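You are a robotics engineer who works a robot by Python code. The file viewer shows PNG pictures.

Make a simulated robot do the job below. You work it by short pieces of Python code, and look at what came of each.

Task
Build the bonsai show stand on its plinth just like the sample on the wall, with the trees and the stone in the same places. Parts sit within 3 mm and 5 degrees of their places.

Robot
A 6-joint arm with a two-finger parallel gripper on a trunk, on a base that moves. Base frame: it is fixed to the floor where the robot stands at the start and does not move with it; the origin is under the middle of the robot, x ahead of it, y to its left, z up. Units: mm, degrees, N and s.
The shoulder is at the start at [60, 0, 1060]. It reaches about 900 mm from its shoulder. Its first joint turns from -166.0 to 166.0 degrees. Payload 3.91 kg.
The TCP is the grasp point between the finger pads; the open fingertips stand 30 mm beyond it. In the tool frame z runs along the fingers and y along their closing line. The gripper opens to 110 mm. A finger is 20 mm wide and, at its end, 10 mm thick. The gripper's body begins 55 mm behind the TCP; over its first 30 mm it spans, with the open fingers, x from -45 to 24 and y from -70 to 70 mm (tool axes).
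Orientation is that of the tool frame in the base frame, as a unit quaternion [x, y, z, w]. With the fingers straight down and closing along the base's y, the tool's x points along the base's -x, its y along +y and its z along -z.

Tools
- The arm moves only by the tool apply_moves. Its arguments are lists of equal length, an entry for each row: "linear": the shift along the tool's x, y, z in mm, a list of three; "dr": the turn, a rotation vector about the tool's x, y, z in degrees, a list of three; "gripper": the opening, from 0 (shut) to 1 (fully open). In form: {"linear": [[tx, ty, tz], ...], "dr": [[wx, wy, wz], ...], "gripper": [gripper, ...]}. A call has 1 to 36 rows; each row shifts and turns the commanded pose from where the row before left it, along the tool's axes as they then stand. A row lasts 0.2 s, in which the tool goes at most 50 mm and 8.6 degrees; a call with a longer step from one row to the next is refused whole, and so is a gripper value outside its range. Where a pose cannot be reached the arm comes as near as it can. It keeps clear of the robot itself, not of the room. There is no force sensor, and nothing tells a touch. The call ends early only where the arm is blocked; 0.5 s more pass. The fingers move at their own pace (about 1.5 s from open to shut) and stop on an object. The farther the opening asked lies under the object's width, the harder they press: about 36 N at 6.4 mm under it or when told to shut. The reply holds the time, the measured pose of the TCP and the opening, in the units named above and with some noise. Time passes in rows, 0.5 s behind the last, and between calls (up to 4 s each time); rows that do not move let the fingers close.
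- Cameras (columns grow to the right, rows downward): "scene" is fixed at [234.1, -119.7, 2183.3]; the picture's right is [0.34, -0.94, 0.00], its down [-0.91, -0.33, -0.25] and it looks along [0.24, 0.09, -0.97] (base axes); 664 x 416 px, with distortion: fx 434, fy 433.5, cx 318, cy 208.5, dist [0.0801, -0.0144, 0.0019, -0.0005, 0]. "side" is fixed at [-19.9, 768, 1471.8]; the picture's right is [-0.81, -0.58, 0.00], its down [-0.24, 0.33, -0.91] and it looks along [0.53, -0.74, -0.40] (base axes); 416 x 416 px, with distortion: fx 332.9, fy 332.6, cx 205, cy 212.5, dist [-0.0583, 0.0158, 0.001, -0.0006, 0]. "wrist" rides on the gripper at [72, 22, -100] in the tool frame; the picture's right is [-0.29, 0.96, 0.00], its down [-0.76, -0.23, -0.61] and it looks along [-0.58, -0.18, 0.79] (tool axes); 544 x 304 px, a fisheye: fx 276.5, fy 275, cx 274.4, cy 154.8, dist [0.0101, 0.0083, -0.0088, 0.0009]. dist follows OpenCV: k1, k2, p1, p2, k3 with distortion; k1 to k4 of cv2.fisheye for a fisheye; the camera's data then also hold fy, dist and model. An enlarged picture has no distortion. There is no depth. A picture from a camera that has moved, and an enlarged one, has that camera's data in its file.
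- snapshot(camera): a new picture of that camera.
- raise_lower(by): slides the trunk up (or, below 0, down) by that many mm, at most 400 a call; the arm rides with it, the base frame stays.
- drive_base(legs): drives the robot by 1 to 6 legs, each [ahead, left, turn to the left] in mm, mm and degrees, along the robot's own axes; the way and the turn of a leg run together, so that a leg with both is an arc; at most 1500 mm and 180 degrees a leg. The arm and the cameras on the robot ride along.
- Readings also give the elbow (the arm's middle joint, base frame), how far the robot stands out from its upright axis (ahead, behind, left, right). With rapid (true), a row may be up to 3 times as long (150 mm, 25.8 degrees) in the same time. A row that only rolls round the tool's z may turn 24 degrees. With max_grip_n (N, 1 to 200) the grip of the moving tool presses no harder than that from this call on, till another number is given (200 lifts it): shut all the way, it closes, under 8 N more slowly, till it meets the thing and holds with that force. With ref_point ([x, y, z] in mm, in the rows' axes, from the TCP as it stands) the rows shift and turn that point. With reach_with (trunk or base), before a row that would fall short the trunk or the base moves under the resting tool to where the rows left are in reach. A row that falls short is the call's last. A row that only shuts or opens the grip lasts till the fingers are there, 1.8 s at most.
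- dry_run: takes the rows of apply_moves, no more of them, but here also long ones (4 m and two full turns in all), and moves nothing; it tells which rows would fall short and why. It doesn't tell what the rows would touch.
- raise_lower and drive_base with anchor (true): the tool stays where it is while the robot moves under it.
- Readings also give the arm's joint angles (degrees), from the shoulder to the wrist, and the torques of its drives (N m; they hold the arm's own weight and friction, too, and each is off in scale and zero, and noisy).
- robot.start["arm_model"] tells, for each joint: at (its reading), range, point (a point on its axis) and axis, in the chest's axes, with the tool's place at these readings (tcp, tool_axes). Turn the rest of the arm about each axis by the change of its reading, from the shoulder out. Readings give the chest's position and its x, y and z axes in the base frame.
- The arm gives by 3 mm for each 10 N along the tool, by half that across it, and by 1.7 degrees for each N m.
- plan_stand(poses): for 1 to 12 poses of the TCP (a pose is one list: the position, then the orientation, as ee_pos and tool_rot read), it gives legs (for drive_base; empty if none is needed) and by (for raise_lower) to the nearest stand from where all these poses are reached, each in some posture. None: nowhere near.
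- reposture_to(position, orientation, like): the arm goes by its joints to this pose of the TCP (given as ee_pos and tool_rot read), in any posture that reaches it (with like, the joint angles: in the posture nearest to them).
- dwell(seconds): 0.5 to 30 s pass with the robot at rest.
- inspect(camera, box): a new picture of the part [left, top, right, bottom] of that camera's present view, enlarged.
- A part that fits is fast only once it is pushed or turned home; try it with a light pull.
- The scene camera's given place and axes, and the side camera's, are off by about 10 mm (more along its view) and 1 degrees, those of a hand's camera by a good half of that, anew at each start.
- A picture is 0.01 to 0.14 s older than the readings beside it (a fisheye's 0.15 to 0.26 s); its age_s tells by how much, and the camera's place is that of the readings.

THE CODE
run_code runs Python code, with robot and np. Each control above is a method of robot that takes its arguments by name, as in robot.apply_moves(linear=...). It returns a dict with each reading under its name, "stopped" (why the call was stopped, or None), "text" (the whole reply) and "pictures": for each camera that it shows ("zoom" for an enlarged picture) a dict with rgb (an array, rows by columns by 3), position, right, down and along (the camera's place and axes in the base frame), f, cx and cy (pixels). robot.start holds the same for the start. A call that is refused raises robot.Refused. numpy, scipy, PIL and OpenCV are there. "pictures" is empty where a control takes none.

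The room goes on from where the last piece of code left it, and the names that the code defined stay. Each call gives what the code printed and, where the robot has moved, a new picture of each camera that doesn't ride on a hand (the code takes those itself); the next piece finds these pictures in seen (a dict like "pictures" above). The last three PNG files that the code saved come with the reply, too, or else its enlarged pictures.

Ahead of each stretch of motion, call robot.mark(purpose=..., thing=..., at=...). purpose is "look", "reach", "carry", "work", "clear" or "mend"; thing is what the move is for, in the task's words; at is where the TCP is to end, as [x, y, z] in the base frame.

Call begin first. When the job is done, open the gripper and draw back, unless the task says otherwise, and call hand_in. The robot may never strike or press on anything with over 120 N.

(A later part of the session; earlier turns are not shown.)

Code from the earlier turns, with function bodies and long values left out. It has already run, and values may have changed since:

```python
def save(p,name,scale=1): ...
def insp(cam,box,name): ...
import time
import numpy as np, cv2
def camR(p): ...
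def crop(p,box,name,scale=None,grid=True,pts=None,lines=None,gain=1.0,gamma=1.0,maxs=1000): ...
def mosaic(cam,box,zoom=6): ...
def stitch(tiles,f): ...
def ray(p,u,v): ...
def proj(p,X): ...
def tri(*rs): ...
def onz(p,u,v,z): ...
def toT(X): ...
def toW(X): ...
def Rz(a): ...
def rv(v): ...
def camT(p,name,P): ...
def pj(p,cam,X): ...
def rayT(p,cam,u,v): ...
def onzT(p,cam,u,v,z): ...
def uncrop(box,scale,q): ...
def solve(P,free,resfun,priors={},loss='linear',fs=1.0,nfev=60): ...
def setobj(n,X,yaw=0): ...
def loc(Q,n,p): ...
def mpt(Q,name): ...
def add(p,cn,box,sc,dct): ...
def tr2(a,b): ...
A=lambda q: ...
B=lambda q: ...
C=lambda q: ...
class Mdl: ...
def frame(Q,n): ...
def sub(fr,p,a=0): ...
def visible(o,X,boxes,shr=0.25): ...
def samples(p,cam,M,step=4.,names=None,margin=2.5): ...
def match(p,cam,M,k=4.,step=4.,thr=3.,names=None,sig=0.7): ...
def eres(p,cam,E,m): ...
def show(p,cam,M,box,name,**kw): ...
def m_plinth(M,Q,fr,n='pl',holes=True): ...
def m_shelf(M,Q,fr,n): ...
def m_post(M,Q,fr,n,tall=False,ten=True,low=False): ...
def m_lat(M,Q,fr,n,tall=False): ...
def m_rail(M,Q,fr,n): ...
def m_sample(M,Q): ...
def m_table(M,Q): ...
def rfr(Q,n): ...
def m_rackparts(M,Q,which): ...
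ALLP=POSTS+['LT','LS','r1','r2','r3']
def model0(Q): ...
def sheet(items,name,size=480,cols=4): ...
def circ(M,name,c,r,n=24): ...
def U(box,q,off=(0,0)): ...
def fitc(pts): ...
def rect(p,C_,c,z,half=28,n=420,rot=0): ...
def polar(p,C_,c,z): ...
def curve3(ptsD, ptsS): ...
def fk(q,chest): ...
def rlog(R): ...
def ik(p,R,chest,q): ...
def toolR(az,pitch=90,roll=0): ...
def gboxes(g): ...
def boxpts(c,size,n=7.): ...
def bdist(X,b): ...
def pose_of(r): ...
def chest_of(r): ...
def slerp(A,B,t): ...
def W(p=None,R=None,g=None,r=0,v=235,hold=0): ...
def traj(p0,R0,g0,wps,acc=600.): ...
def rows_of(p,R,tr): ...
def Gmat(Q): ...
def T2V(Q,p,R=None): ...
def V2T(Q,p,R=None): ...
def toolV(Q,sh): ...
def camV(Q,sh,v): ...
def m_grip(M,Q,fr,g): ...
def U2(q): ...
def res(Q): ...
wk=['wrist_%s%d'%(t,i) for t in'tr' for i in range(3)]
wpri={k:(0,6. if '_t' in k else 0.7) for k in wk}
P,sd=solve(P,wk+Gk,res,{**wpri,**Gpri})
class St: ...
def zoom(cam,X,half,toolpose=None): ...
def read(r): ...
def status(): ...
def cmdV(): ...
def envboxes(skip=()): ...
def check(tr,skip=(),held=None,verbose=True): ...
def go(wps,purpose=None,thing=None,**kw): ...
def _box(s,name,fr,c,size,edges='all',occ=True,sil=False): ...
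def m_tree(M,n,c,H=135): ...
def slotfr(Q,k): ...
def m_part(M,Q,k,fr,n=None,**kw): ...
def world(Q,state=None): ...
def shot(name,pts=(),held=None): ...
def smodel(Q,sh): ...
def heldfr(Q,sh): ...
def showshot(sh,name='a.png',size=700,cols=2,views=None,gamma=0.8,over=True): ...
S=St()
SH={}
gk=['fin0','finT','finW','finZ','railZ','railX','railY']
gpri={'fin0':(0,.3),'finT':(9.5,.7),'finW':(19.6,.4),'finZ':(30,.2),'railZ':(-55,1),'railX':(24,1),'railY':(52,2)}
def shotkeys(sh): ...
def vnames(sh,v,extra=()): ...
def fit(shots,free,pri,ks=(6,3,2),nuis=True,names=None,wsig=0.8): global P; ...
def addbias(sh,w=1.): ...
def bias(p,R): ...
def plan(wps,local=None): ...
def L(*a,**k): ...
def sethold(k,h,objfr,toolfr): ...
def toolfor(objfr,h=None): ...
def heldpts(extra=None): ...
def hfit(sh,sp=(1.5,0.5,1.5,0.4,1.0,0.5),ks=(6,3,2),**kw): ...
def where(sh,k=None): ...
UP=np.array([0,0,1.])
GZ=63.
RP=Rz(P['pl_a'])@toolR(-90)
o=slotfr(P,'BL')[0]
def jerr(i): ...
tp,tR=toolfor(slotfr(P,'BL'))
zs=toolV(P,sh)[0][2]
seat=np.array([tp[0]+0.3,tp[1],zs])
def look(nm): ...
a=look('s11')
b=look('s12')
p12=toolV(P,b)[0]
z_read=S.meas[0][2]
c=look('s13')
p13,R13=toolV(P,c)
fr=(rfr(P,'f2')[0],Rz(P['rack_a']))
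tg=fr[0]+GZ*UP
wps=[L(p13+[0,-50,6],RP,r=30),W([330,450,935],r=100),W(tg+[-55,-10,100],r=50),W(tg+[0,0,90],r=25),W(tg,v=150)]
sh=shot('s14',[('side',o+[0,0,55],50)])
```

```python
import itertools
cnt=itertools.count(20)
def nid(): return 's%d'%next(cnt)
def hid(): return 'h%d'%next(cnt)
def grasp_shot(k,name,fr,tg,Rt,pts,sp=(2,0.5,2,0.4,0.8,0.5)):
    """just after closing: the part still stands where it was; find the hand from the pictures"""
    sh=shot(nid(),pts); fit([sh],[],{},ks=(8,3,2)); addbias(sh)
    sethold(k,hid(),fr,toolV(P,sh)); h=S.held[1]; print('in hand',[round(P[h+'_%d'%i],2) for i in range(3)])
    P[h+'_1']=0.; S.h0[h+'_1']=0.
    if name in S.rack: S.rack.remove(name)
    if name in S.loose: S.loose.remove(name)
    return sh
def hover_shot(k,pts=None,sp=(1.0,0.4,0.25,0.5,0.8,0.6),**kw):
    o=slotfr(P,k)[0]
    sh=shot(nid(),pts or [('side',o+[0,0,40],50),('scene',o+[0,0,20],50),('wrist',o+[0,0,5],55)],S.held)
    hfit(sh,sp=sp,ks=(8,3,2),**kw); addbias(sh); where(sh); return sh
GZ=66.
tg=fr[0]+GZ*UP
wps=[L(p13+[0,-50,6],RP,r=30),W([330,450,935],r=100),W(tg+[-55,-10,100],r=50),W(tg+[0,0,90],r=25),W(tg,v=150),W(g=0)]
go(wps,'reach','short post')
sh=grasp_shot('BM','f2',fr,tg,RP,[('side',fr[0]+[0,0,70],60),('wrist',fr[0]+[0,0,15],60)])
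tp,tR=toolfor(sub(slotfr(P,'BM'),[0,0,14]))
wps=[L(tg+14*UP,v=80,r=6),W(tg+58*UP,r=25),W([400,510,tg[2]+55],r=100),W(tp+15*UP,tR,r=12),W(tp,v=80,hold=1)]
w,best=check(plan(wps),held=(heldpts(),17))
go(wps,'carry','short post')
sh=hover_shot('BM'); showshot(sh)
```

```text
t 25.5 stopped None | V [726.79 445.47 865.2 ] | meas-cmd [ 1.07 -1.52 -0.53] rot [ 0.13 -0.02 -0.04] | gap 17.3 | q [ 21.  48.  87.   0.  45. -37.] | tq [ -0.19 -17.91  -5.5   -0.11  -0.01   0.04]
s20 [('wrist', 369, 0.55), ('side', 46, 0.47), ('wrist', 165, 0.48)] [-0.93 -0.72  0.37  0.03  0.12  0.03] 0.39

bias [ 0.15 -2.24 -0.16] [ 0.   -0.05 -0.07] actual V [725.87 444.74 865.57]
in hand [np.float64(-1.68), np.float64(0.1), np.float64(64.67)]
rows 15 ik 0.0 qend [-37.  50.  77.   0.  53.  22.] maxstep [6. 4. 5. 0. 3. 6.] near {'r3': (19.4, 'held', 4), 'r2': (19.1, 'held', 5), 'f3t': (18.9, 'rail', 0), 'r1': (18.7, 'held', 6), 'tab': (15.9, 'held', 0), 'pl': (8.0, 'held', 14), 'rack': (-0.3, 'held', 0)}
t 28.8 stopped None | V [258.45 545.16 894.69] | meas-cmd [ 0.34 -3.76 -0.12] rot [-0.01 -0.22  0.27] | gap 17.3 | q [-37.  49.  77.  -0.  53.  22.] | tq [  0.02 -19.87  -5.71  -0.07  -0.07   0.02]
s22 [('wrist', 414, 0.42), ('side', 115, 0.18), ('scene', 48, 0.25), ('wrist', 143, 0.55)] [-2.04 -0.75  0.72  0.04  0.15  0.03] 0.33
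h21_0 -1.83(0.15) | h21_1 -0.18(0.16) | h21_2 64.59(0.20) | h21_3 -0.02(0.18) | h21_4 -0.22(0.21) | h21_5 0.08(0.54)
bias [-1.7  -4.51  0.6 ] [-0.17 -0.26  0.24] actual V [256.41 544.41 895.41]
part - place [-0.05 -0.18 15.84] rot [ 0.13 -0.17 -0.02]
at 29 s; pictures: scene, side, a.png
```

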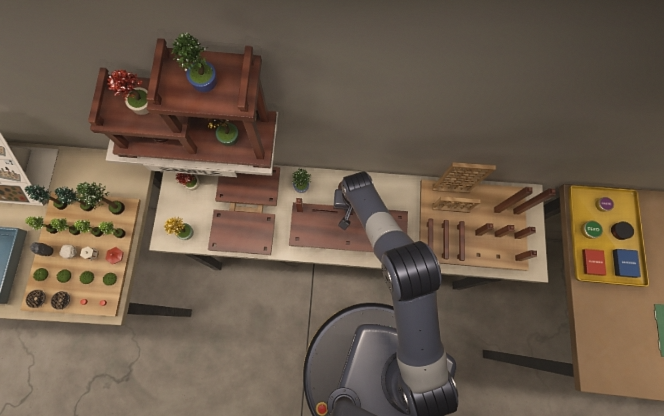

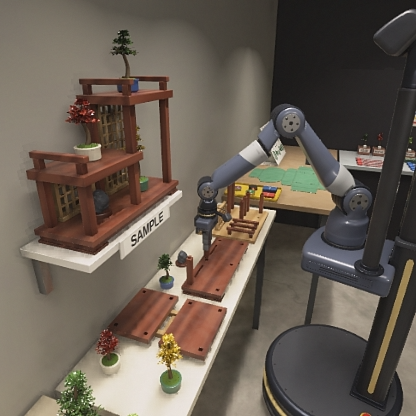

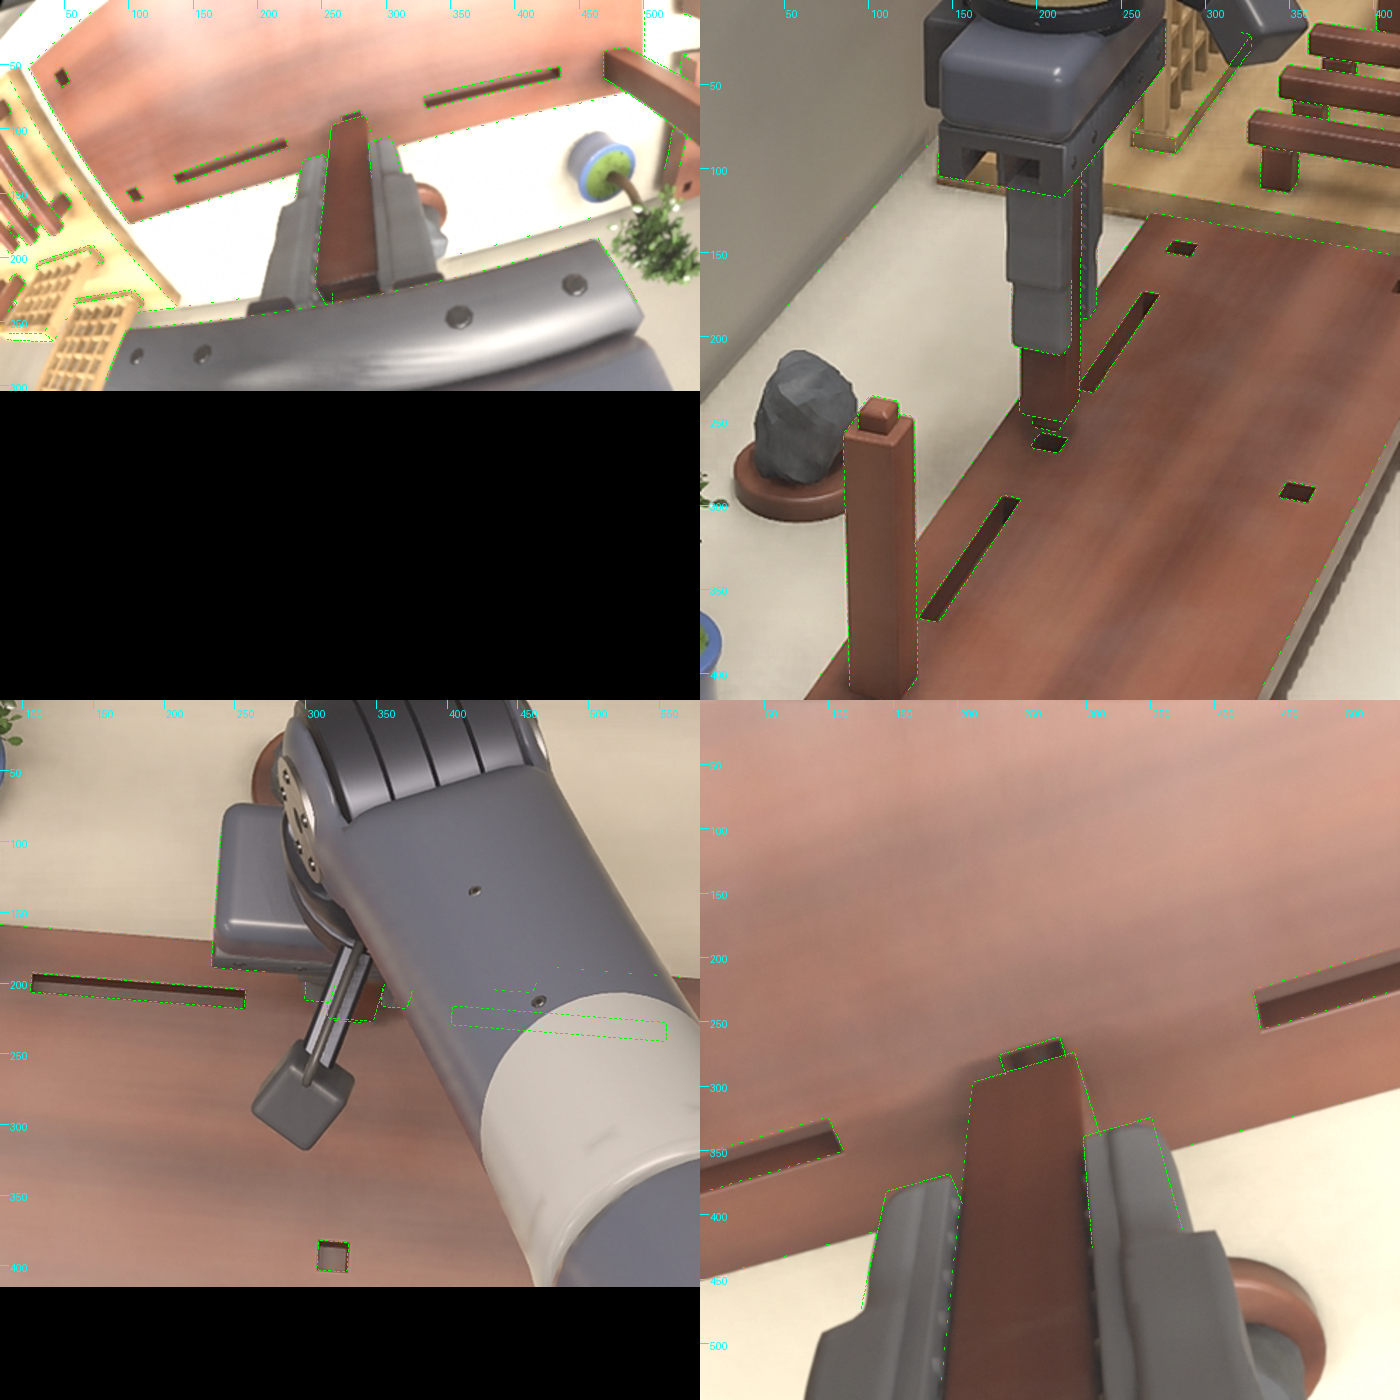

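```python
o=slotfr(P,'BM')[0]
tp,tR=toolfor(slotfr(P,'BM'))
go([L(tp+8*UP,tR,v=40,r=3),L(tp-9*UP,v=25,hold=1)],'work','short post')
a=hover_shot('BM'); S.bt.pop(); print('tool - seat',toolV(P,a)[0]-tp)
pa=toolV(P,a)[0]; z_read=S.meas[0][2]
go([L([tp[0],tp[1],pa[2]+2.0],v=30,hold=1)])
b=hover_shot('BM'); S.bt.pop(); print('rise',toolV(P,b)[0][2]-pa[2],S.meas[0][2]-z_read)
sheet([(x['views'][1][0],[170,210,250,290],dict(gamma=0.5)) for x in (a,b)],'a.png',size=600)
```

```text
t 30.1 stopped None | V [257.97 546.43 879.39] | meas-cmd [-0.38 -2.82  9.42] rot [ 0.15 -0.13  0.17] | gap 17.3 | q [-37.  51.  77.   0.  51.  22.] | tq [ 0.   -9.78 -2.61 -0.19 -0.62  0.07]
s23 [('wrist', 377, 0.48), ('side', 111, 0.2), ('scene', 47, 0.27), ('wrist', 129, 0.59)] [-1.14 -1.22  0.5   0.18  0.2  -0.07] 0.35
h21_0 -1.85(0.14) | h21_1 -0.28(0.17) | h21_2 64.60(0.20) | h21_3 0.03(0.18) | h21_4 -0.15(0.20) | h21_5 -0.03(0.53)
bias [-1.52 -4.04  9.91] [-0.05 -0.31  0.23] actual V [256.83 545.21 879.88]
part - place [0.33 0.62 0.31] rot [ 0.04 -0.1   0.11]
tool - seat [0.18 0.48 0.31]
t 31.0 stopped None | V [257.09 546.99 881.19] | meas-cmd [-1.26 -2.26 -0.1 ] rot [ 0.07 -0.34  0.14] | gap 17.3 | q [-37.  51.  77.  -0.  52.  22.] | tq [ -0.11 -19.68  -6.28  -0.08  -0.16   0.04]
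s24 [('wrist', 373, 0.24), ('side', 101, 0.22), ('scene', 51, 0.41), ('wrist', 88, 0.75)] [-1.02 -1.65 -0.27  0.02  0.14 -0.02] 0.34
h21_0 -1.78(0.14) | h21_1 -0.25(0.14) | h21_2 64.60(0.23) | h21_3 -0.02(0.17) | h21_4 -0.21(0.21) | h21_5 0.10(0.53)
bias [-2.28 -3.9  -0.36] [-0.07 -0.36  0.16] actual V [256.07 545.34 880.92]
part - place [-0.4   0.66  1.34] rot [ 0.08 -0.1  -0.09]
rise 1.0379759776350284 1.7999999999999545
at 31 s; pictures: scene, side, a.png
```

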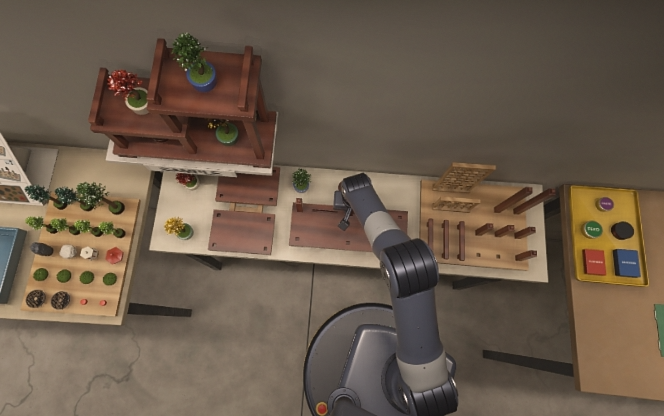

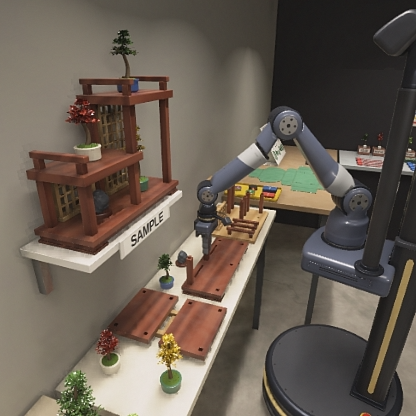

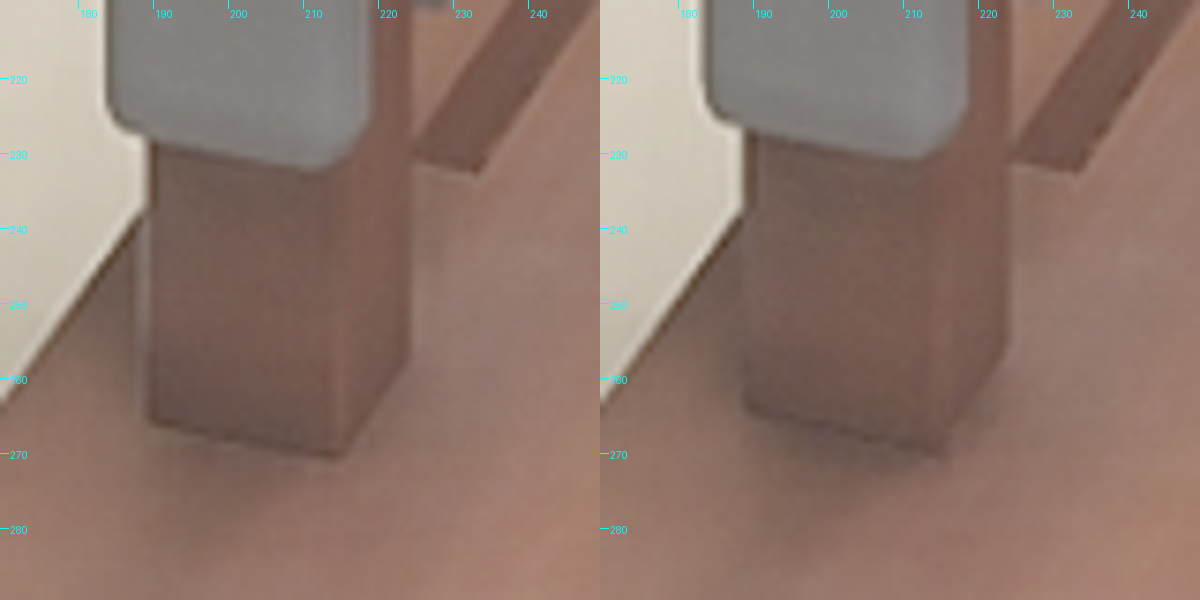

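```python
def release(k,g,thing,pre=()):
    go(list(pre)+[W(g=g)],'clear',thing); S.built.append(k); S.held=None
release('BM',42,'short post',[L(tp+[0.3,-0.4,-1.5],v=20)])
p=cmdV()[0]+S.bt[-1][3]
fr=(rfr(P,'f3')[0],Rz(P['rack_a'])); tg=fr[0]+GZ*UP
wps=[L(p+[0,-50,6],RP,r=30),W([450,450,935],r=100),W(tg+[-60,-10,95],r=50),W(tg+[0,0,85],r=25),W(tg,v=150),W(g=0)]
w,best=check(plan(wps)[:-1],skip=['f3']); assert min(v[0] for v in best.values())>5
go(wps,'reach','short post')
sh=grasp_shot('FL','f3',fr,tg,RP,[('side',fr[0]+[0,0,70],60),('wrist',fr[0]+[0,0,15],60)])
tp,tR=toolfor(sub(slotfr(P,'FL'),[0,0,14]))
wps=[L(tg+14*UP,v=80,r=6),W(tg+58*UP,r=25),W([350,448,tg[2]+55],r=150),W(tp+15*UP,tR,r=12),W(tp,v=80,hold=1)]
w,best=check(plan(wps),held=(heldpts(),17)); assert min(v[0] for k,v in best.items() if k[0]!='rack')>4
go(wps,'carry','short post')
sh=hover_shot('FL'); showshot(sh,views=[1,3])
```

```text
t 31.9 stopped None | V [257.4  546.28 878.29] | meas-cmd [-1.24 -2.57  0.82] rot [-0.09  0.1   0.25] | gap 42.7 | q [-37.  51.  78.   0.  51.  21.] | tq [ -0.29 -19.16  -6.09  -0.11  -0.05   0.1 ]
rows 17 ik 0.0 qend [ 27.  52.  78.   1.  50. -42.] maxstep [7. 5. 8. 0. 4. 7.] near {'@BMt': (10.9, 'rail', 0), '@BM': (10.2, 'fin', 0)}
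t 36.4 stopped None | V [786.88 446.84 868.08] | meas-cmd [ 1.38 -1.33  1.15] rot [-0.03 -0.08  0.11] | gap 17.2 | q [ 27.  52.  78.   0.  50. -42.] | tq [ -0.25 -19.67  -5.86  -0.13  -0.02   0.05]
s25 [('wrist', 260, 0.4), ('side', 46, 0.36), ('wrist', 150, 0.53)] [-1.08  1.41  0.23  0.    0.04 -0.02] 0.24

bias [0.31 0.08 1.38] [-0.06 -0.08  0.13] actual V [785.8  448.25 868.32]
in hand [np.float64(2.17), np.float64(-0.01), np.float64(67.4)]
rows 20 ik 0.0 qend [-58.  50.  75.   0.  55.  43.] maxstep [7. 4. 6. 0. 3. 7.] near {'r3': (15.6, 'held', 5), 'r2': (15.3, 'held', 7), 'r1': (15.1, 'held', 8), 'tab': (14.2, 'held', 0), 'pl': (7.9, 'held', 18), 'rack': (-2.0, 'held', 0)}
t 41.2 stopped None | V [ 99.29 454.26 897.07] | meas-cmd [ 1.43 -3.6  -0.43] rot [-0.05 -0.13  0.23] | gap 17.2 | q [-58.  50.  76.   0.  54.  42.] | tq [  0.1  -19.33  -5.89  -0.03  -0.1   -0.01]
s27 [('wrist', 396, 0.57), ('side', 111, 0.25), ('scene', 4, 0.93), ('wrist', 96, 0.71)] [-0.97 -0.5   0.07  0.02 -0.04  0.04] 0.06
h26_0 2.18(0.16) | h26_1 0.09(0.10) | h26_2 67.40(0.20) | h26_3 -0.32(0.14) | h26_4 -0.22(0.19) | h26_5 -0.22(0.49)
bias [ 0.46 -4.1  -0.36] [-0.   -0.15  0.2 ] actual V [ 98.32 453.76 897.15]
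part - place [ 1.79  0.43 14.77] rot [0.3  0.25 0.22]
at 41 s; pictures: scene, side, a.png
```

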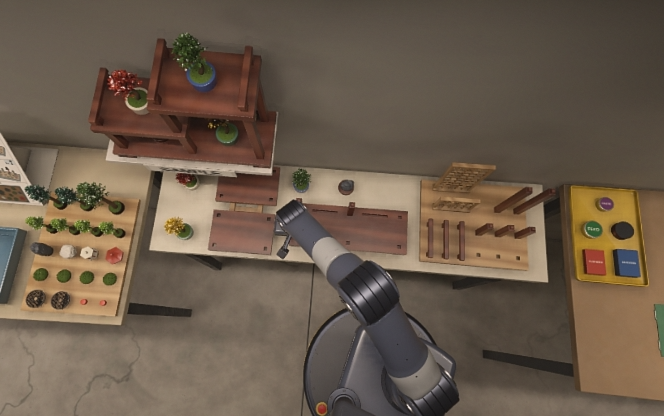

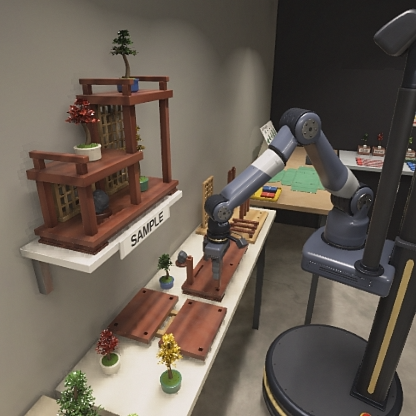

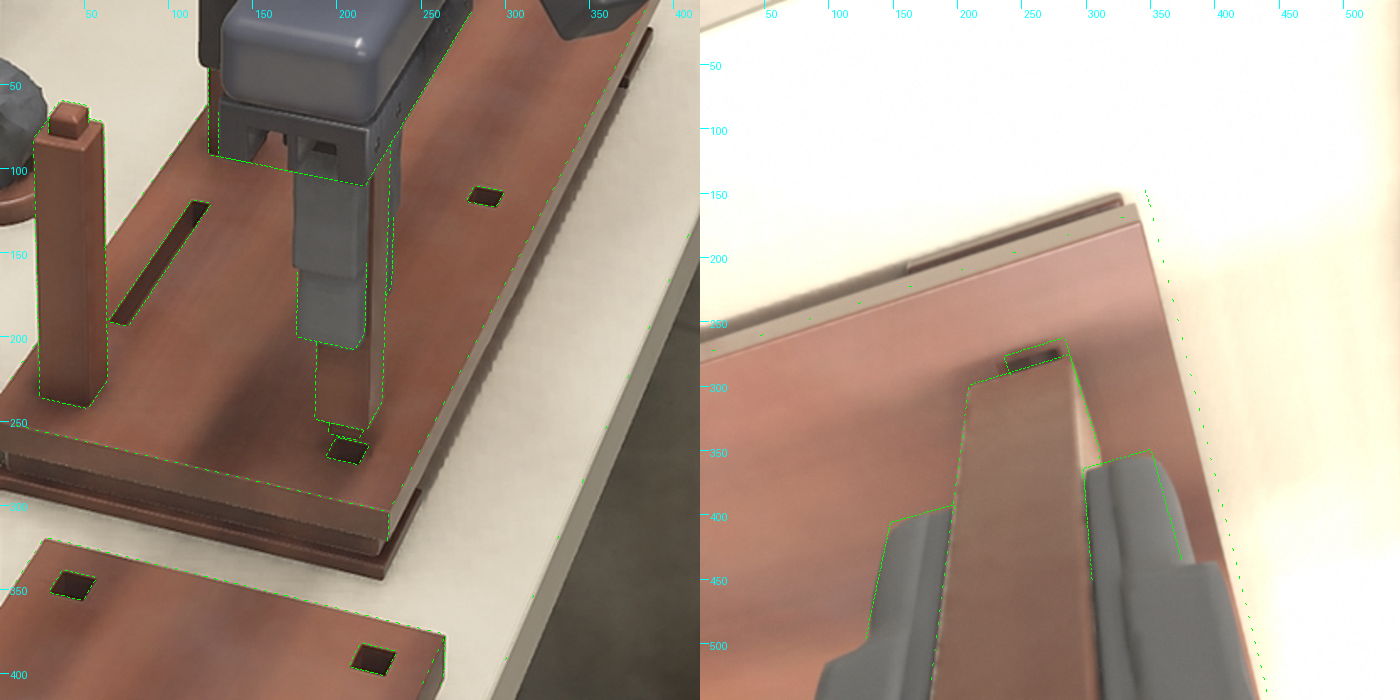

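```python
hfit(sh,sp=(1.0,0.4,0.25,0.5,0.8,0.6),ks=(18,10,5,3,2)); addbias(sh); where(sh); showshot(sh,views=[0,3],size=800)
```

```text
s27 [('wrist', 474, 0.46), ('side', 112, 0.2), ('scene', 7, 0.37), ('wrist', 126, 0.52)] [-2.76 -1.01  1.05 -0.02  0.02 -0.01] 0.01
h26_0 2.22(0.15) | h26_1 0.08(0.10) | h26_2 67.27(0.19) | h26_3 -0.30(0.14) | h26_4 -0.23(0.19) | h26_5 -0.25(0.49)
bias [-1.33 -4.6   0.61] [-0.07 -0.1   0.24] actual V [ 96.54 453.25 898.12]
part - place [-0.03 -0.2  15.87] rot [0.24 0.27 0.3 ]
at 41 s; pictures: a.png
```

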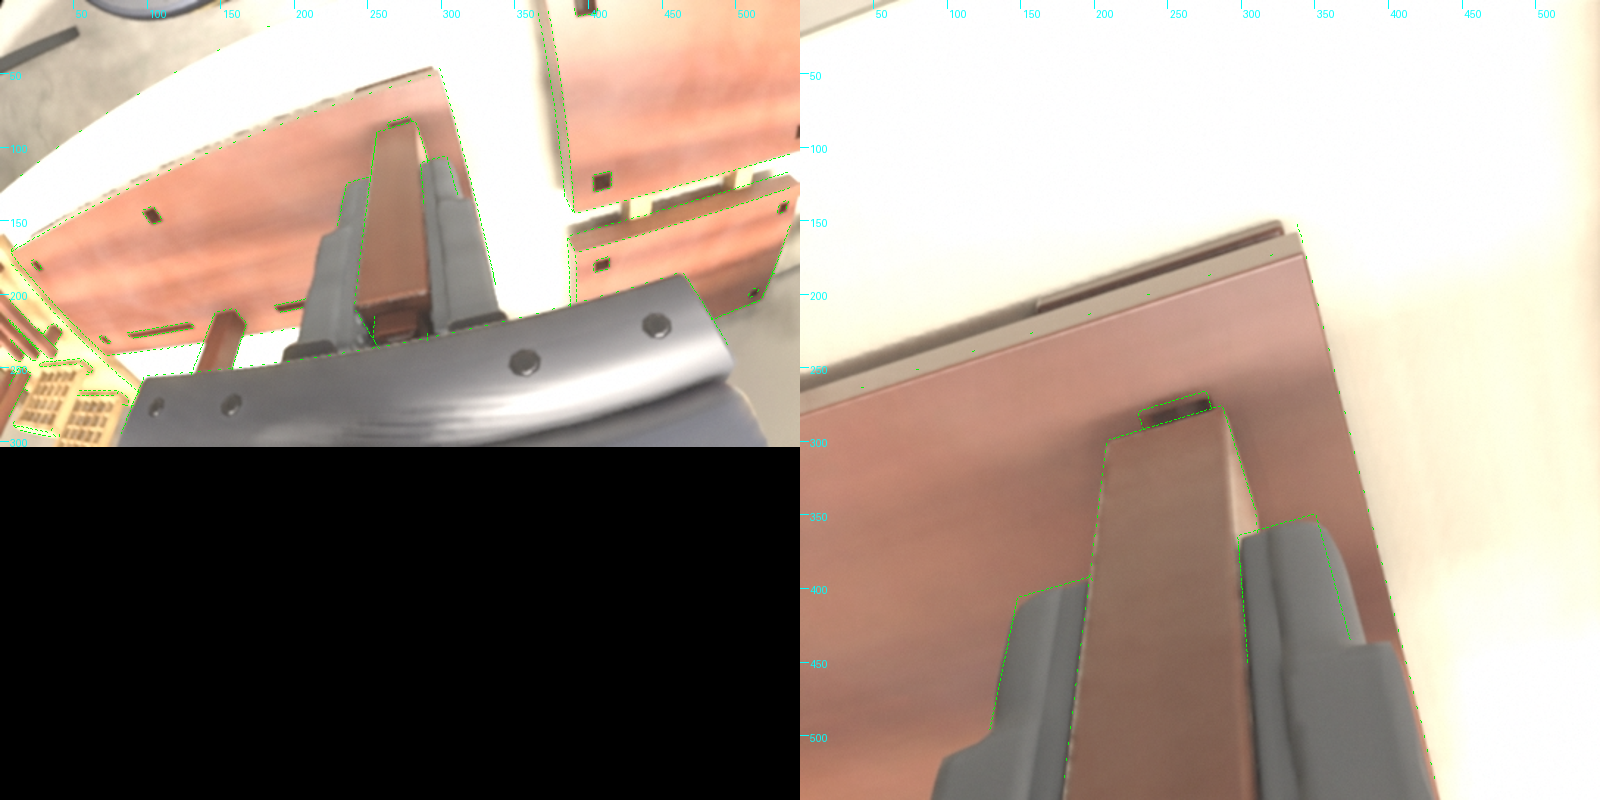

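```python
lib11=r'''
def shotkeys(sh):
    k=sh['id']; pri={}
    if k+'_n0' not in P and sh.get('guess') is not None:
        p,R=T2V(P,*sh['pose']); gp,gR=sh['guess']
        for i,x in enumerate(np.r_[gp-p,rlog(R.T@gR)]): P[k+'_n%d'%i]=float(x)
    for i in range(6):
        P.setdefault(k+'_n%d'%i,0.); pri[k+'_n%d'%i]=(0,1.5 if i<3 else 0.2)
    P.setdefault(k+'_g',sh['g']); pri[k+'_g']=(sh['g'],0.3)
    return pri
def shot(name,pts=(),held=None,free=True):
    v=[(S.w,'wrist')]+[(zoom(c,X,h),c) for c,X,h in pts]
    sh=dict(id=name,pose=S.meas,cmd=(S.cp.copy(),S.cR.copy()),g=S.gap,views=v,state=(list(S.rack),list(S.built),list(S.loose)),held=held)
    b,br=bias(S.cp,S.cR); gp,gR=T2V(P,S.cp+b,rv(br)@S.cR); mp,mR=T2V(P,*S.meas)
    if np.linalg.norm(gp-mp)<4: sh['guess']=((gp+mp)/2,slerp(mR,gR,0.5))
    SH[name]=sh; return sh
KS=(16,8,4,2.5)
def grasp_shot(k,name,fr,pts,centre=True):
    sh=shot(nid(),pts); fit([sh],[],{},ks=KS); addbias(sh)
    sethold(k,hid(),fr,toolV(P,sh)); h=S.held[1]; print('in hand',np.array([P[h+'_%d'%i] for i in range(3)]))
    if centre: P[h+'_1']=0.; S.h0[h+'_1']=0.
    if name in S.rack: S.rack.remove(name)
    if name in S.loose: S.loose.remove(name)
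    return sh
def hover_shot(k,pts=None,sp=(1.0,0.4,0.4,0.5,0.8,0.6),keep=True,**kw):
    o=slotfr(P,k)[0]
    sh=shot(nid(),pts or [('side',o+[0,0,40],50),('scene',o+[0,0,20],50),('wrist',o+[0,0,5],65)],S.held)
    hfit(sh,sp=sp,ks=KS,**kw)
    if keep: addbias(sh)
    where(sh); return sh
'''
open('lib11.py','w').write(lib11); exec(lib11)
t0=time.time()
SH['s3']['held']=None; SH['s3']['state']=(list(ALLP),[],list(S.loose))
P['h1_0'],P['h1_1'],P['h1_2'],P['h1_3'],P['h1_4'],P['h1_5']=-2.06,.14,64.64,-.14,-.25,0
ids=['s0','s1','s2','s3','s7','s20','s22','s25','s27']
for i in ids: fit([SH[i]],[],{},ks=(12,5))
hk=[h+'_%d'%i for h in('h1','h21','h26') for i in range(6)]
fit([SH[i] for i in ids],wk+gk+hk,{**wpri,**gpri,**{k:(P[k],1.) for k in hk}},ks=(4,2.5))
print(time.time()-t0)
S.bt=[]
for i in ids[2:]: addbias(SH[i])
where(SH['s27'])
```

```text
s0 [('wrist', 357, 0.41), ('side', 86, 0.23), ('wrist', 351, 0.5)] [-0.78  0.7   0.43 -0.05 -0.09 -0.02] -0.02

s1 [('wrist', 311, 0.52), ('side', 54, 0.2), ('wrist', 526, 0.4)] [ 1.71 -0.74 -0.39 -0.07  0.13 -0.05] 0.09

s2 [('wrist', 508, 0.45), ('side', 46, 0.34), ('scene', 42, 0.32), ('wrist', 575, 0.48)] [-0.61  0.06 -0.07  0.12  0.02 -0.09] 0.21

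s3 [('wrist', 457, 0.58), ('side', 47, 0.27), ('wrist', 134, 1.06)] [-0.89  0.35 -0.04  0.06  0.13 -0.12] 0.35

s7 [('wrist', 411, 0.45), ('side', 117, 0.19), ('wrist', 157, 0.65)] [-1.46 -1.01  0.83  0.2  -0.01  0.09] 0.26

s20 [('wrist', 377, 0.55), ('side', 49, 0.46), ('wrist', 184, 0.52)] [-1.13 -0.75  0.64  0.1   0.23  0.12] 0.41

s22 [('wrist', 426, 0.41), ('side', 115, 0.16), ('scene', 50, 0.19), ('wrist', 152, 0.54)] [-2.18 -0.78  0.87  0.04  0.2   0.05] 0.36

s25 [('wrist', 280, 0.47), ('side', 47, 0.24), ('wrist', 153, 0.63)] [-1.46  1.51  0.51  0.12  0.19  0.09] 0.28

s27 [('wrist', 481, 0.46), ('side', 113, 0.17), ('scene', 9, 0.31), ('wrist', 146, 0.68)] [-2.98 -1.15  1.28  0.03  0.06  0.02] 0.06

s0 [('wrist', 333, 0.43), ('side', 86, 0.24), ('wrist', 338, 0.39)] [-0.82  0.71  0.43 -0.04 -0.1  -0.1 ] -0.07
s1 [('wrist', 301, 0.5), ('side', 51, 0.17), ('wrist', 518, 0.37)] [ 1.73 -0.73 -0.4  -0.09  0.1  -0.12] -0.04
s2 [('wrist', 492, 0.42), ('side', 46, 0.34), ('scene', 39, 0.27), ('wrist', 562, 0.46)] [-0.51  0.16 -0.2   0.07 -0.04 -0.19] 0.03
s3 [('wrist', 444, 0.55), ('side', 46, 0.34), ('wrist', 125, 0.85)] [-0.82  0.48 -0.12  0.04  0.08 -0.2 ] 0.18
s7 [('wrist', 409, 0.42), ('side', 113, 0.16), ('wrist', 149, 0.46)] [-1.37 -0.98  0.85  0.17 -0.06  0.  ] 0.01
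s20 [('wrist', 368, 0.56), ('side', 47, 0.36), ('wrist', 164, 0.42)] [-0.99 -0.6   0.57  0.05  0.2  -0.  ] 0.21
s22 [('wrist', 420, 0.39), ('side', 115, 0.13), ('scene', 47, 0.15), ('wrist', 145, 0.37)] [-2.08 -0.72  0.86 -0.    0.14 -0.04] 0.13
s25 [('wrist', 270, 0.47), ('side', 47, 0.18), ('wrist', 150, 0.55)] [-1.41  1.63  0.41  0.1   0.14  0.01] 0.07
s27 [('wrist', 474, 0.46), ('side', 113, 0.13), ('scene', 7, 0.15), ('wrist', 136, 0.5)] [-2.88 -1.09  1.24 -0.01  0.02 -0.08] -0.19
wrist_t0 2.64(0.10) | wrist_t1 0.95(0.13) | wrist_t2 4.29(0.21) | wrist_r0 0.54(0.05) | wrist_r1 -0.17(0.05) | wrist_r2 0.70(0.03) | fin0 0.67(0.07) | finT 9.53(0.07) | finW 19.53(0.09) | finZ 29.92(0.18) | railZ -54.96(0.20) | railX 22.79(0.07) | railY 55.15(0.10) | h1_0 -2.04(0.19) | h1_1 0.15(0.15) | h1_2 64.93(0.36) | h1_3 -0.19(0.19) | h1_4 -0.19(0.23) | h1_5 -0.04(0.74) | h21_0 -1.77(0.18) | h21_1 -0.31(0.20) | h21_2 64.65(0.36) | h21_3 0.10(0.21) | h21_4 -0.21(0.23) | h21_5 0.23(0.79) | h26_0 2.37(0.17) | h26_1 0.15(0.13) | h26_2 67.14(0.34) | h26_3 -0.37(0.17) | h26_4 -0.08(0.20) | h26_5 -0.52(0.63)
34.656137228012085
bias [-0.48  1.34 -1.22] [ 0.02 -0.22  0.03] actual V [666.29 446.76 948.92]
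bias [-0.12 -0.84  1.54] [-0.21 -0.    0.2 ] actual V [666.15 444.81 866.6 ]
bias [-1.46 -4.52 -0.71] [ 0.05 -0.23  0.31] actual V [ 96.49 545.47 890.58]
bias [ 0.08 -2.11  0.03] [-0.07 -0.07 -0.04] actual V [725.81 444.87 865.77]
bias [-1.74 -4.47  0.74] [-0.15 -0.22  0.31] actual V [256.37 544.45 895.55]
bias [-0.02  0.31  1.56] [-0.17 -0.18  0.1 ] actual V [785.47 448.47 868.49]
bias [-1.45 -4.68  0.81] [-0.07 -0.12  0.31] actual V [ 96.41 453.17 898.32]
part - place [-0.21 -0.42 16.2 ] rot [0.1  0.33 0.64]
at 41 s; pictures: none, as the robot has not moved
```

```python
def seat(k,thing,over=3.,mid=9.,pts=None,**kw):
    tp,tR=toolfor(slotfr(P,k))
    go([L(tp+mid*UP,tR,v=40,r=3),L(tp-over*UP,v=25,hold=1)],'work',thing)
    a=hover_shot(k,pts,keep=False,**kw); d=toolV(P,a)[0]-tp; print('tool - seat',d); return a,d
a,d=seat('FL','short post'); assert abs(d[2])<1.5
release('FL',42,'short post')
p=toolV(P,a)[0]
fr=(rfr(P,'b1')[0],Rz(P['rack_a'])); tg=fr[0]+GZ*UP
wps=[L(p+[0,-36,2],RP,r=25),W(p+[70,-45,25],r=40),W([500,440,940],r=100),W(tg+[-40,-20,95],r=40),W(tg+[0,0,85],r=25),W(tg,v=150),W(g=0)]
w,best=check(plan(wps)[:-1],skip=['b1']); assert min(v[0] for v in best.values())>5
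go(wps,'reach','short post')
sh=grasp_shot('FM','b1',fr,[('side',fr[0]+[0,0,70],60),('wrist',fr[0]+[0,0,15],70)])
tp,tR=toolfor(sub(slotfr(P,'FM'),[0,0,14]))
wps=[L(tg+14*UP,v=80,r=6),W(tg+58*UP,r=25),W([400,470,tg[2]+55],r=100),W(tp+15*UP,tR,r=12),W(tp,v=80,hold=1)]
w,best=check(plan(wps),held=(heldpts(),17)); assert min(v[0] for k,v in best.items() if k[0]!='rack')>4
go(wps,'carry','short post')
sh=hover_shot('FM'); showshot(sh,views=[1,3])
```

```text
t 42.3 stopped None | V [ 97.45 455.49 881.67] | meas-cmd [-0.25 -2.91  3.36] rot [-0.09  0.32  0.26] | gap 17.2 | q [-58.  52.  76.   0.  53.  43.] | tq [  0.74 -14.52  -4.49  -0.54  -0.41   0.11]
s28 [('wrist', 440, 0.49), ('side', 121, 0.23), ('scene', 9, 0.28), ('wrist', 156, 0.33)] [-0.71 -1.24  1.11  0.02 -0.02 -0.21] -0.03
h26_0 2.36(0.16) | h26_1 -0.11(0.13) | h26_2 67.30(0.29) | h26_3 -0.16(0.13) | h26_4 -0.11(0.18) | h26_5 0.07(0.51)
part - place [0.26 0.53 0.5 ] rot [ 0.02  0.2  -0.44]
tool - seat [0.48 0.54 0.66]
t 43.1 stopped None | V [ 98.6  456.62 877.17] | meas-cmd [ 0.9  -1.78 -1.14] rot [-0.24 -0.23 -0.16] | gap 42.4 | q [-58.  52.  75.  -0.  53.  44.] | tq [ -0.19 -20.26  -5.97  -0.1   -0.08   0.03]
rows 18 ik 0.0 qend [ 11.  51.  80.   0.  49. -26.] maxstep [7. 5. 7. 0. 4. 7.] near {'r3': (21.8, 'tip', 17), 'b2': (15.2, 'fin', 16), 'b2t': (12.7, 'rail', 17), '@FLt': (5.6, 'fin', 1), '@FL': (1.7, 'tip', 1)}
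Traceback (most recent call last):
  File "code41", line 11, in <module>
    w,best=check(plan(wps)[:-1],skip=['b1']); assert min(v[0] for v in best.values())>5
                                                     ^^^^^^^^^^^^^^^^^^^^^^^^^^^^^^^^^^
AssertionError
at 43 s; pictures: scene, side, 199_zoom.png, 200_zoom.png, 201_zoom.png
```

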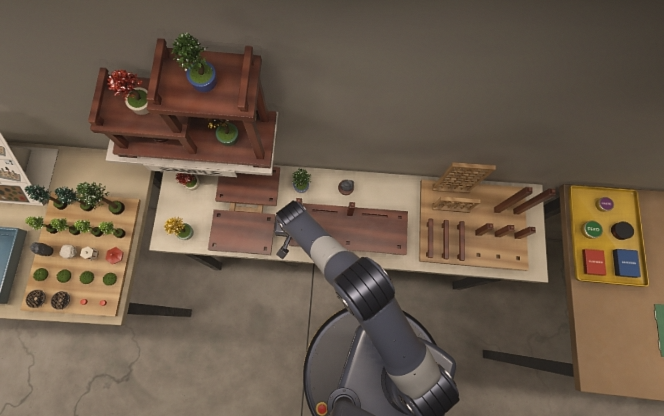

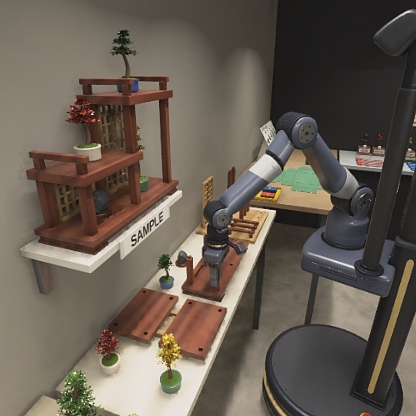

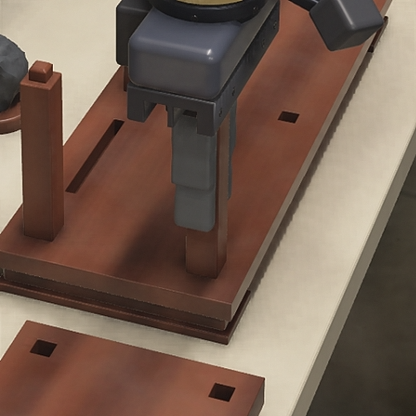

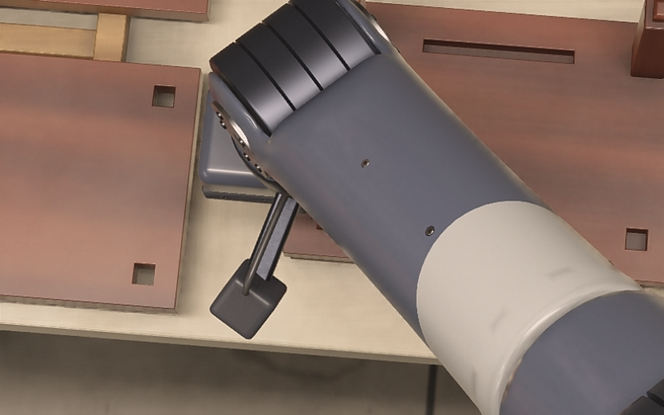

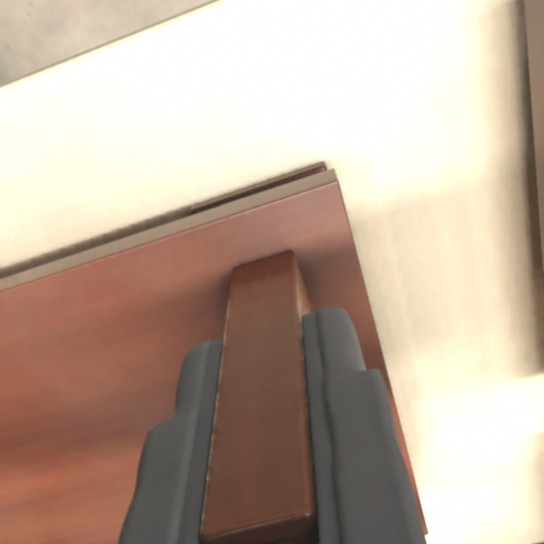

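```python
wps=[L(p+[0,-55,4],RP,r=20,v=200),W([220,410,915],r=60),W([500,440,940],r=100),W(tg+[-40,-20,95],r=40),W(tg+[0,0,85],r=25),W(tg,v=150),W(g=0)]
w,best=check(plan(wps)[:-1],skip=['b1']); assert min(v[0] for v in best.values())>5
go(wps,'reach','short post')
sh=grasp_shot('FM','b1',fr,[('side',fr[0]+[0,0,70],60),('wrist',fr[0]+[0,0,15],70)])
tp,tR=toolfor(sub(slotfr(P,'FM'),[0,0,14]))
wps=[L(tg+14*UP,v=80,r=6),W(tg+58*UP,r=25),W([400,470,tg[2]+55],r=100),W(tp+15*UP,tR,r=12),W(tp,v=80,hold=1)]
w,best=check(plan(wps),held=(heldpts(),17)); assert min(v[0] for k,v in best.items() if k[0]!='rack')>4
go(wps,'carry','short post')
sh=hover_shot('FM'); showshot(sh,views=[1,3])
```

```text
rows 18 ik 0.0 qend [ 11.  51.  80.   0.  49. -26.] maxstep [7. 4. 7. 0. 4. 7.] near {'r3': (21.8, 'tip', 17), 'b2': (15.2, 'fin', 16), 'b2t': (12.7, 'rail', 17), '@FLt': (11.9, 'rail', 0), '@FL': (10.6, 'tip', 1)}
t 47.8 stopped None | V [668.2  515.53 868.09] | meas-cmd [ 2.09 -2.12  1.87] rot [-0.07  0.1   0.09] | gap 17.5 | q [ 11.  51.  80.   0.  49. -26.] | tq [  0.41 -19.42  -6.43  -0.35  -0.09   0.  ]
s29 [('wrist', 422, 0.45), ('side', 44, 0.32), ('wrist', 255, 0.5)] [-1.29  0.41  1.27 -0.01  0.   -0.09] 0.18

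bias [ 0.8  -1.71  3.13] [-0.07  0.11  0.18] actual V [666.9  515.94 869.35]
in hand [-0.91  0.67 68.44]
rows 14 ik 0.0 qend [-42.  40.  96.   0.  44.  26.] maxstep [6. 4. 5. 0. 3. 6.] near {'b2t': (19.2, 'rail', 0), 'r3': (13.5, 'held', 3), 'r2': (13.2, 'held', 4), 'r1': (12.9, 'held', 5), 'tab': (12.4, 'held', 0), 'pl': (6.0, 'held', 12), 'rack': (-3.8, 'held', 0)}
t 50.8 stopped None | V [258.88 450.14 897.23] | meas-cmd [ 0.86 -3.72  0.55] rot [-0.11 -0.35  0.14] | gap 17.5 | q [-42.  40.  96.   0.  44.  26.] | tq [ -0.54 -16.2   -4.66  -0.04  -0.1    0.05]
s31 [('wrist', 534, 0.48), ('side', 66, 0.8), ('scene', 35, 0.17), ('wrist', 139, 0.45)] [-0.42  0.07  3.21  0.04 -0.23 -0.28] -0.0
h30_0 -0.76(0.16) | h30_1 -0.27(0.15) | h30_2 68.34(0.32) | h30_3 -0.18(0.17) | h30_4 0.06(0.32) | h30_5 0.17(0.52)
bias [ 0.43 -3.65  3.75] [ 0.13 -0.39  0.42] actual V [258.46 450.21 900.44]
part - place [ 2.42  0.73 17.13] rot [ 0.17 -0.03 -0.04]
at 51 s; pictures: scene, side, a.png
```

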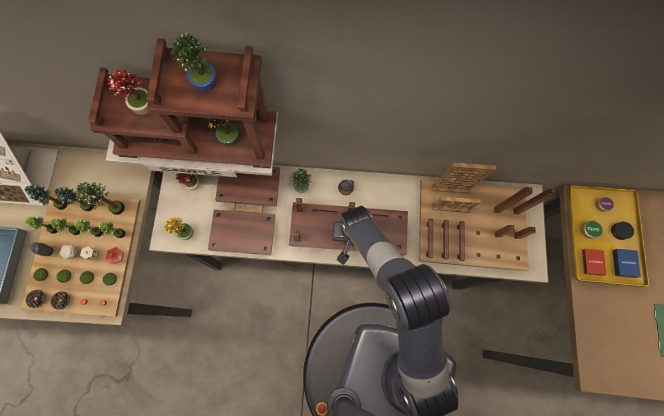

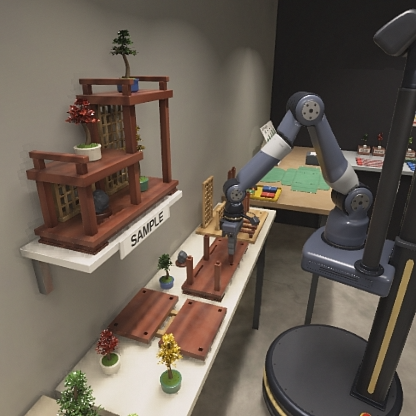

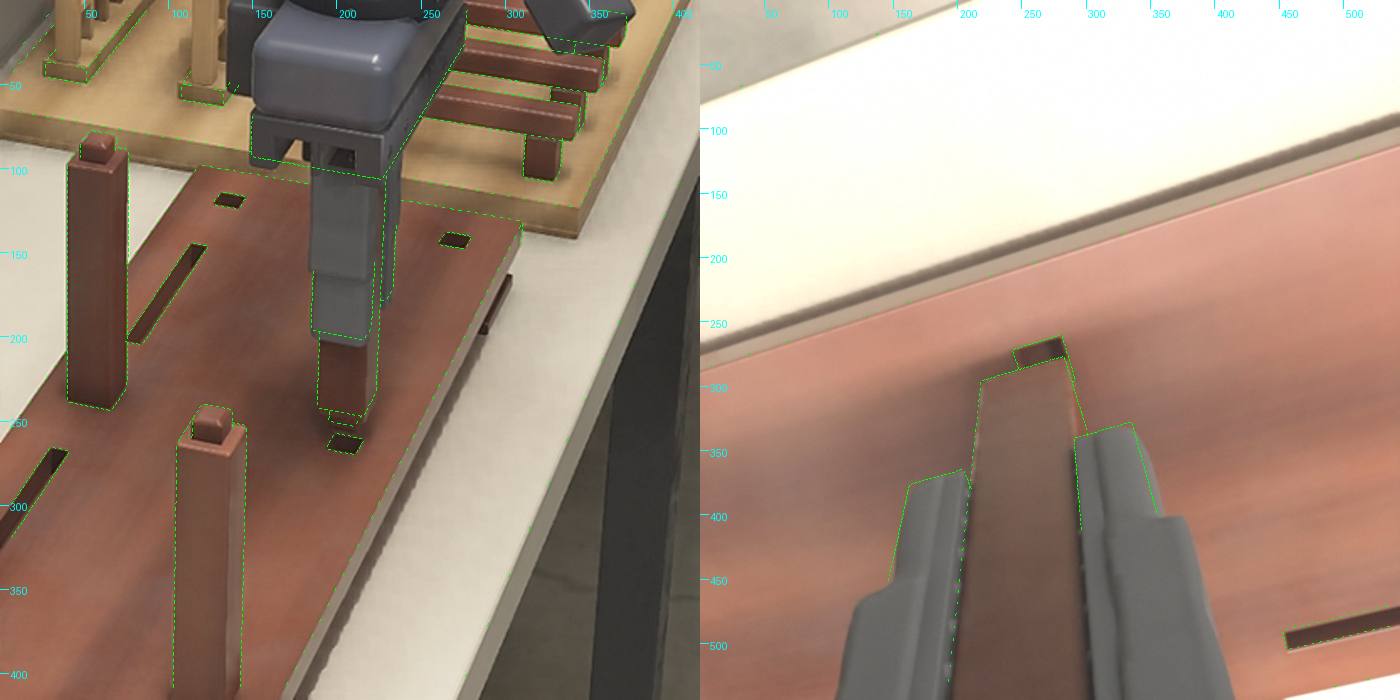

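```python
S.bt.pop(); read(robot.dwell(seconds=0.5)); status()
sh=hover_shot('FM'); showshot(sh,views=[1,3])
```

```text
t 51.3 stopped None | V [258.78 450.17 897.53] | meas-cmd [ 0.76 -3.69  0.85] rot [-0.08 -0.35  0.15] | gap 17.5 | q [-42.  40.  96.   0.  44.  26.] | tq [ -0.43 -15.93  -5.18  -0.12   0.04   0.04]
s32 [('wrist', 530, 0.47), ('side', 83, 0.27), ('scene', 36, 0.35), ('wrist', 127, 0.39)] [-0.64  0.15 -0.27 -0.04  0.08 -0.24] -0.0
h30_0 -0.83(0.17) | h30_1 -0.35(0.17) | h30_2 68.31(0.29) | h30_3 -0.13(0.18) | h30_4 0.10(0.35) | h30_5 0.06(0.53)
bias [ 0.12 -3.54  0.58] [-0.16 -0.31  0.39] actual V [258.14 450.32 897.26]
part - place [ 2.09  0.57 13.98] rot [-0.15  0.    0.03]
at 51 s; pictures: scene, side, a.png
```

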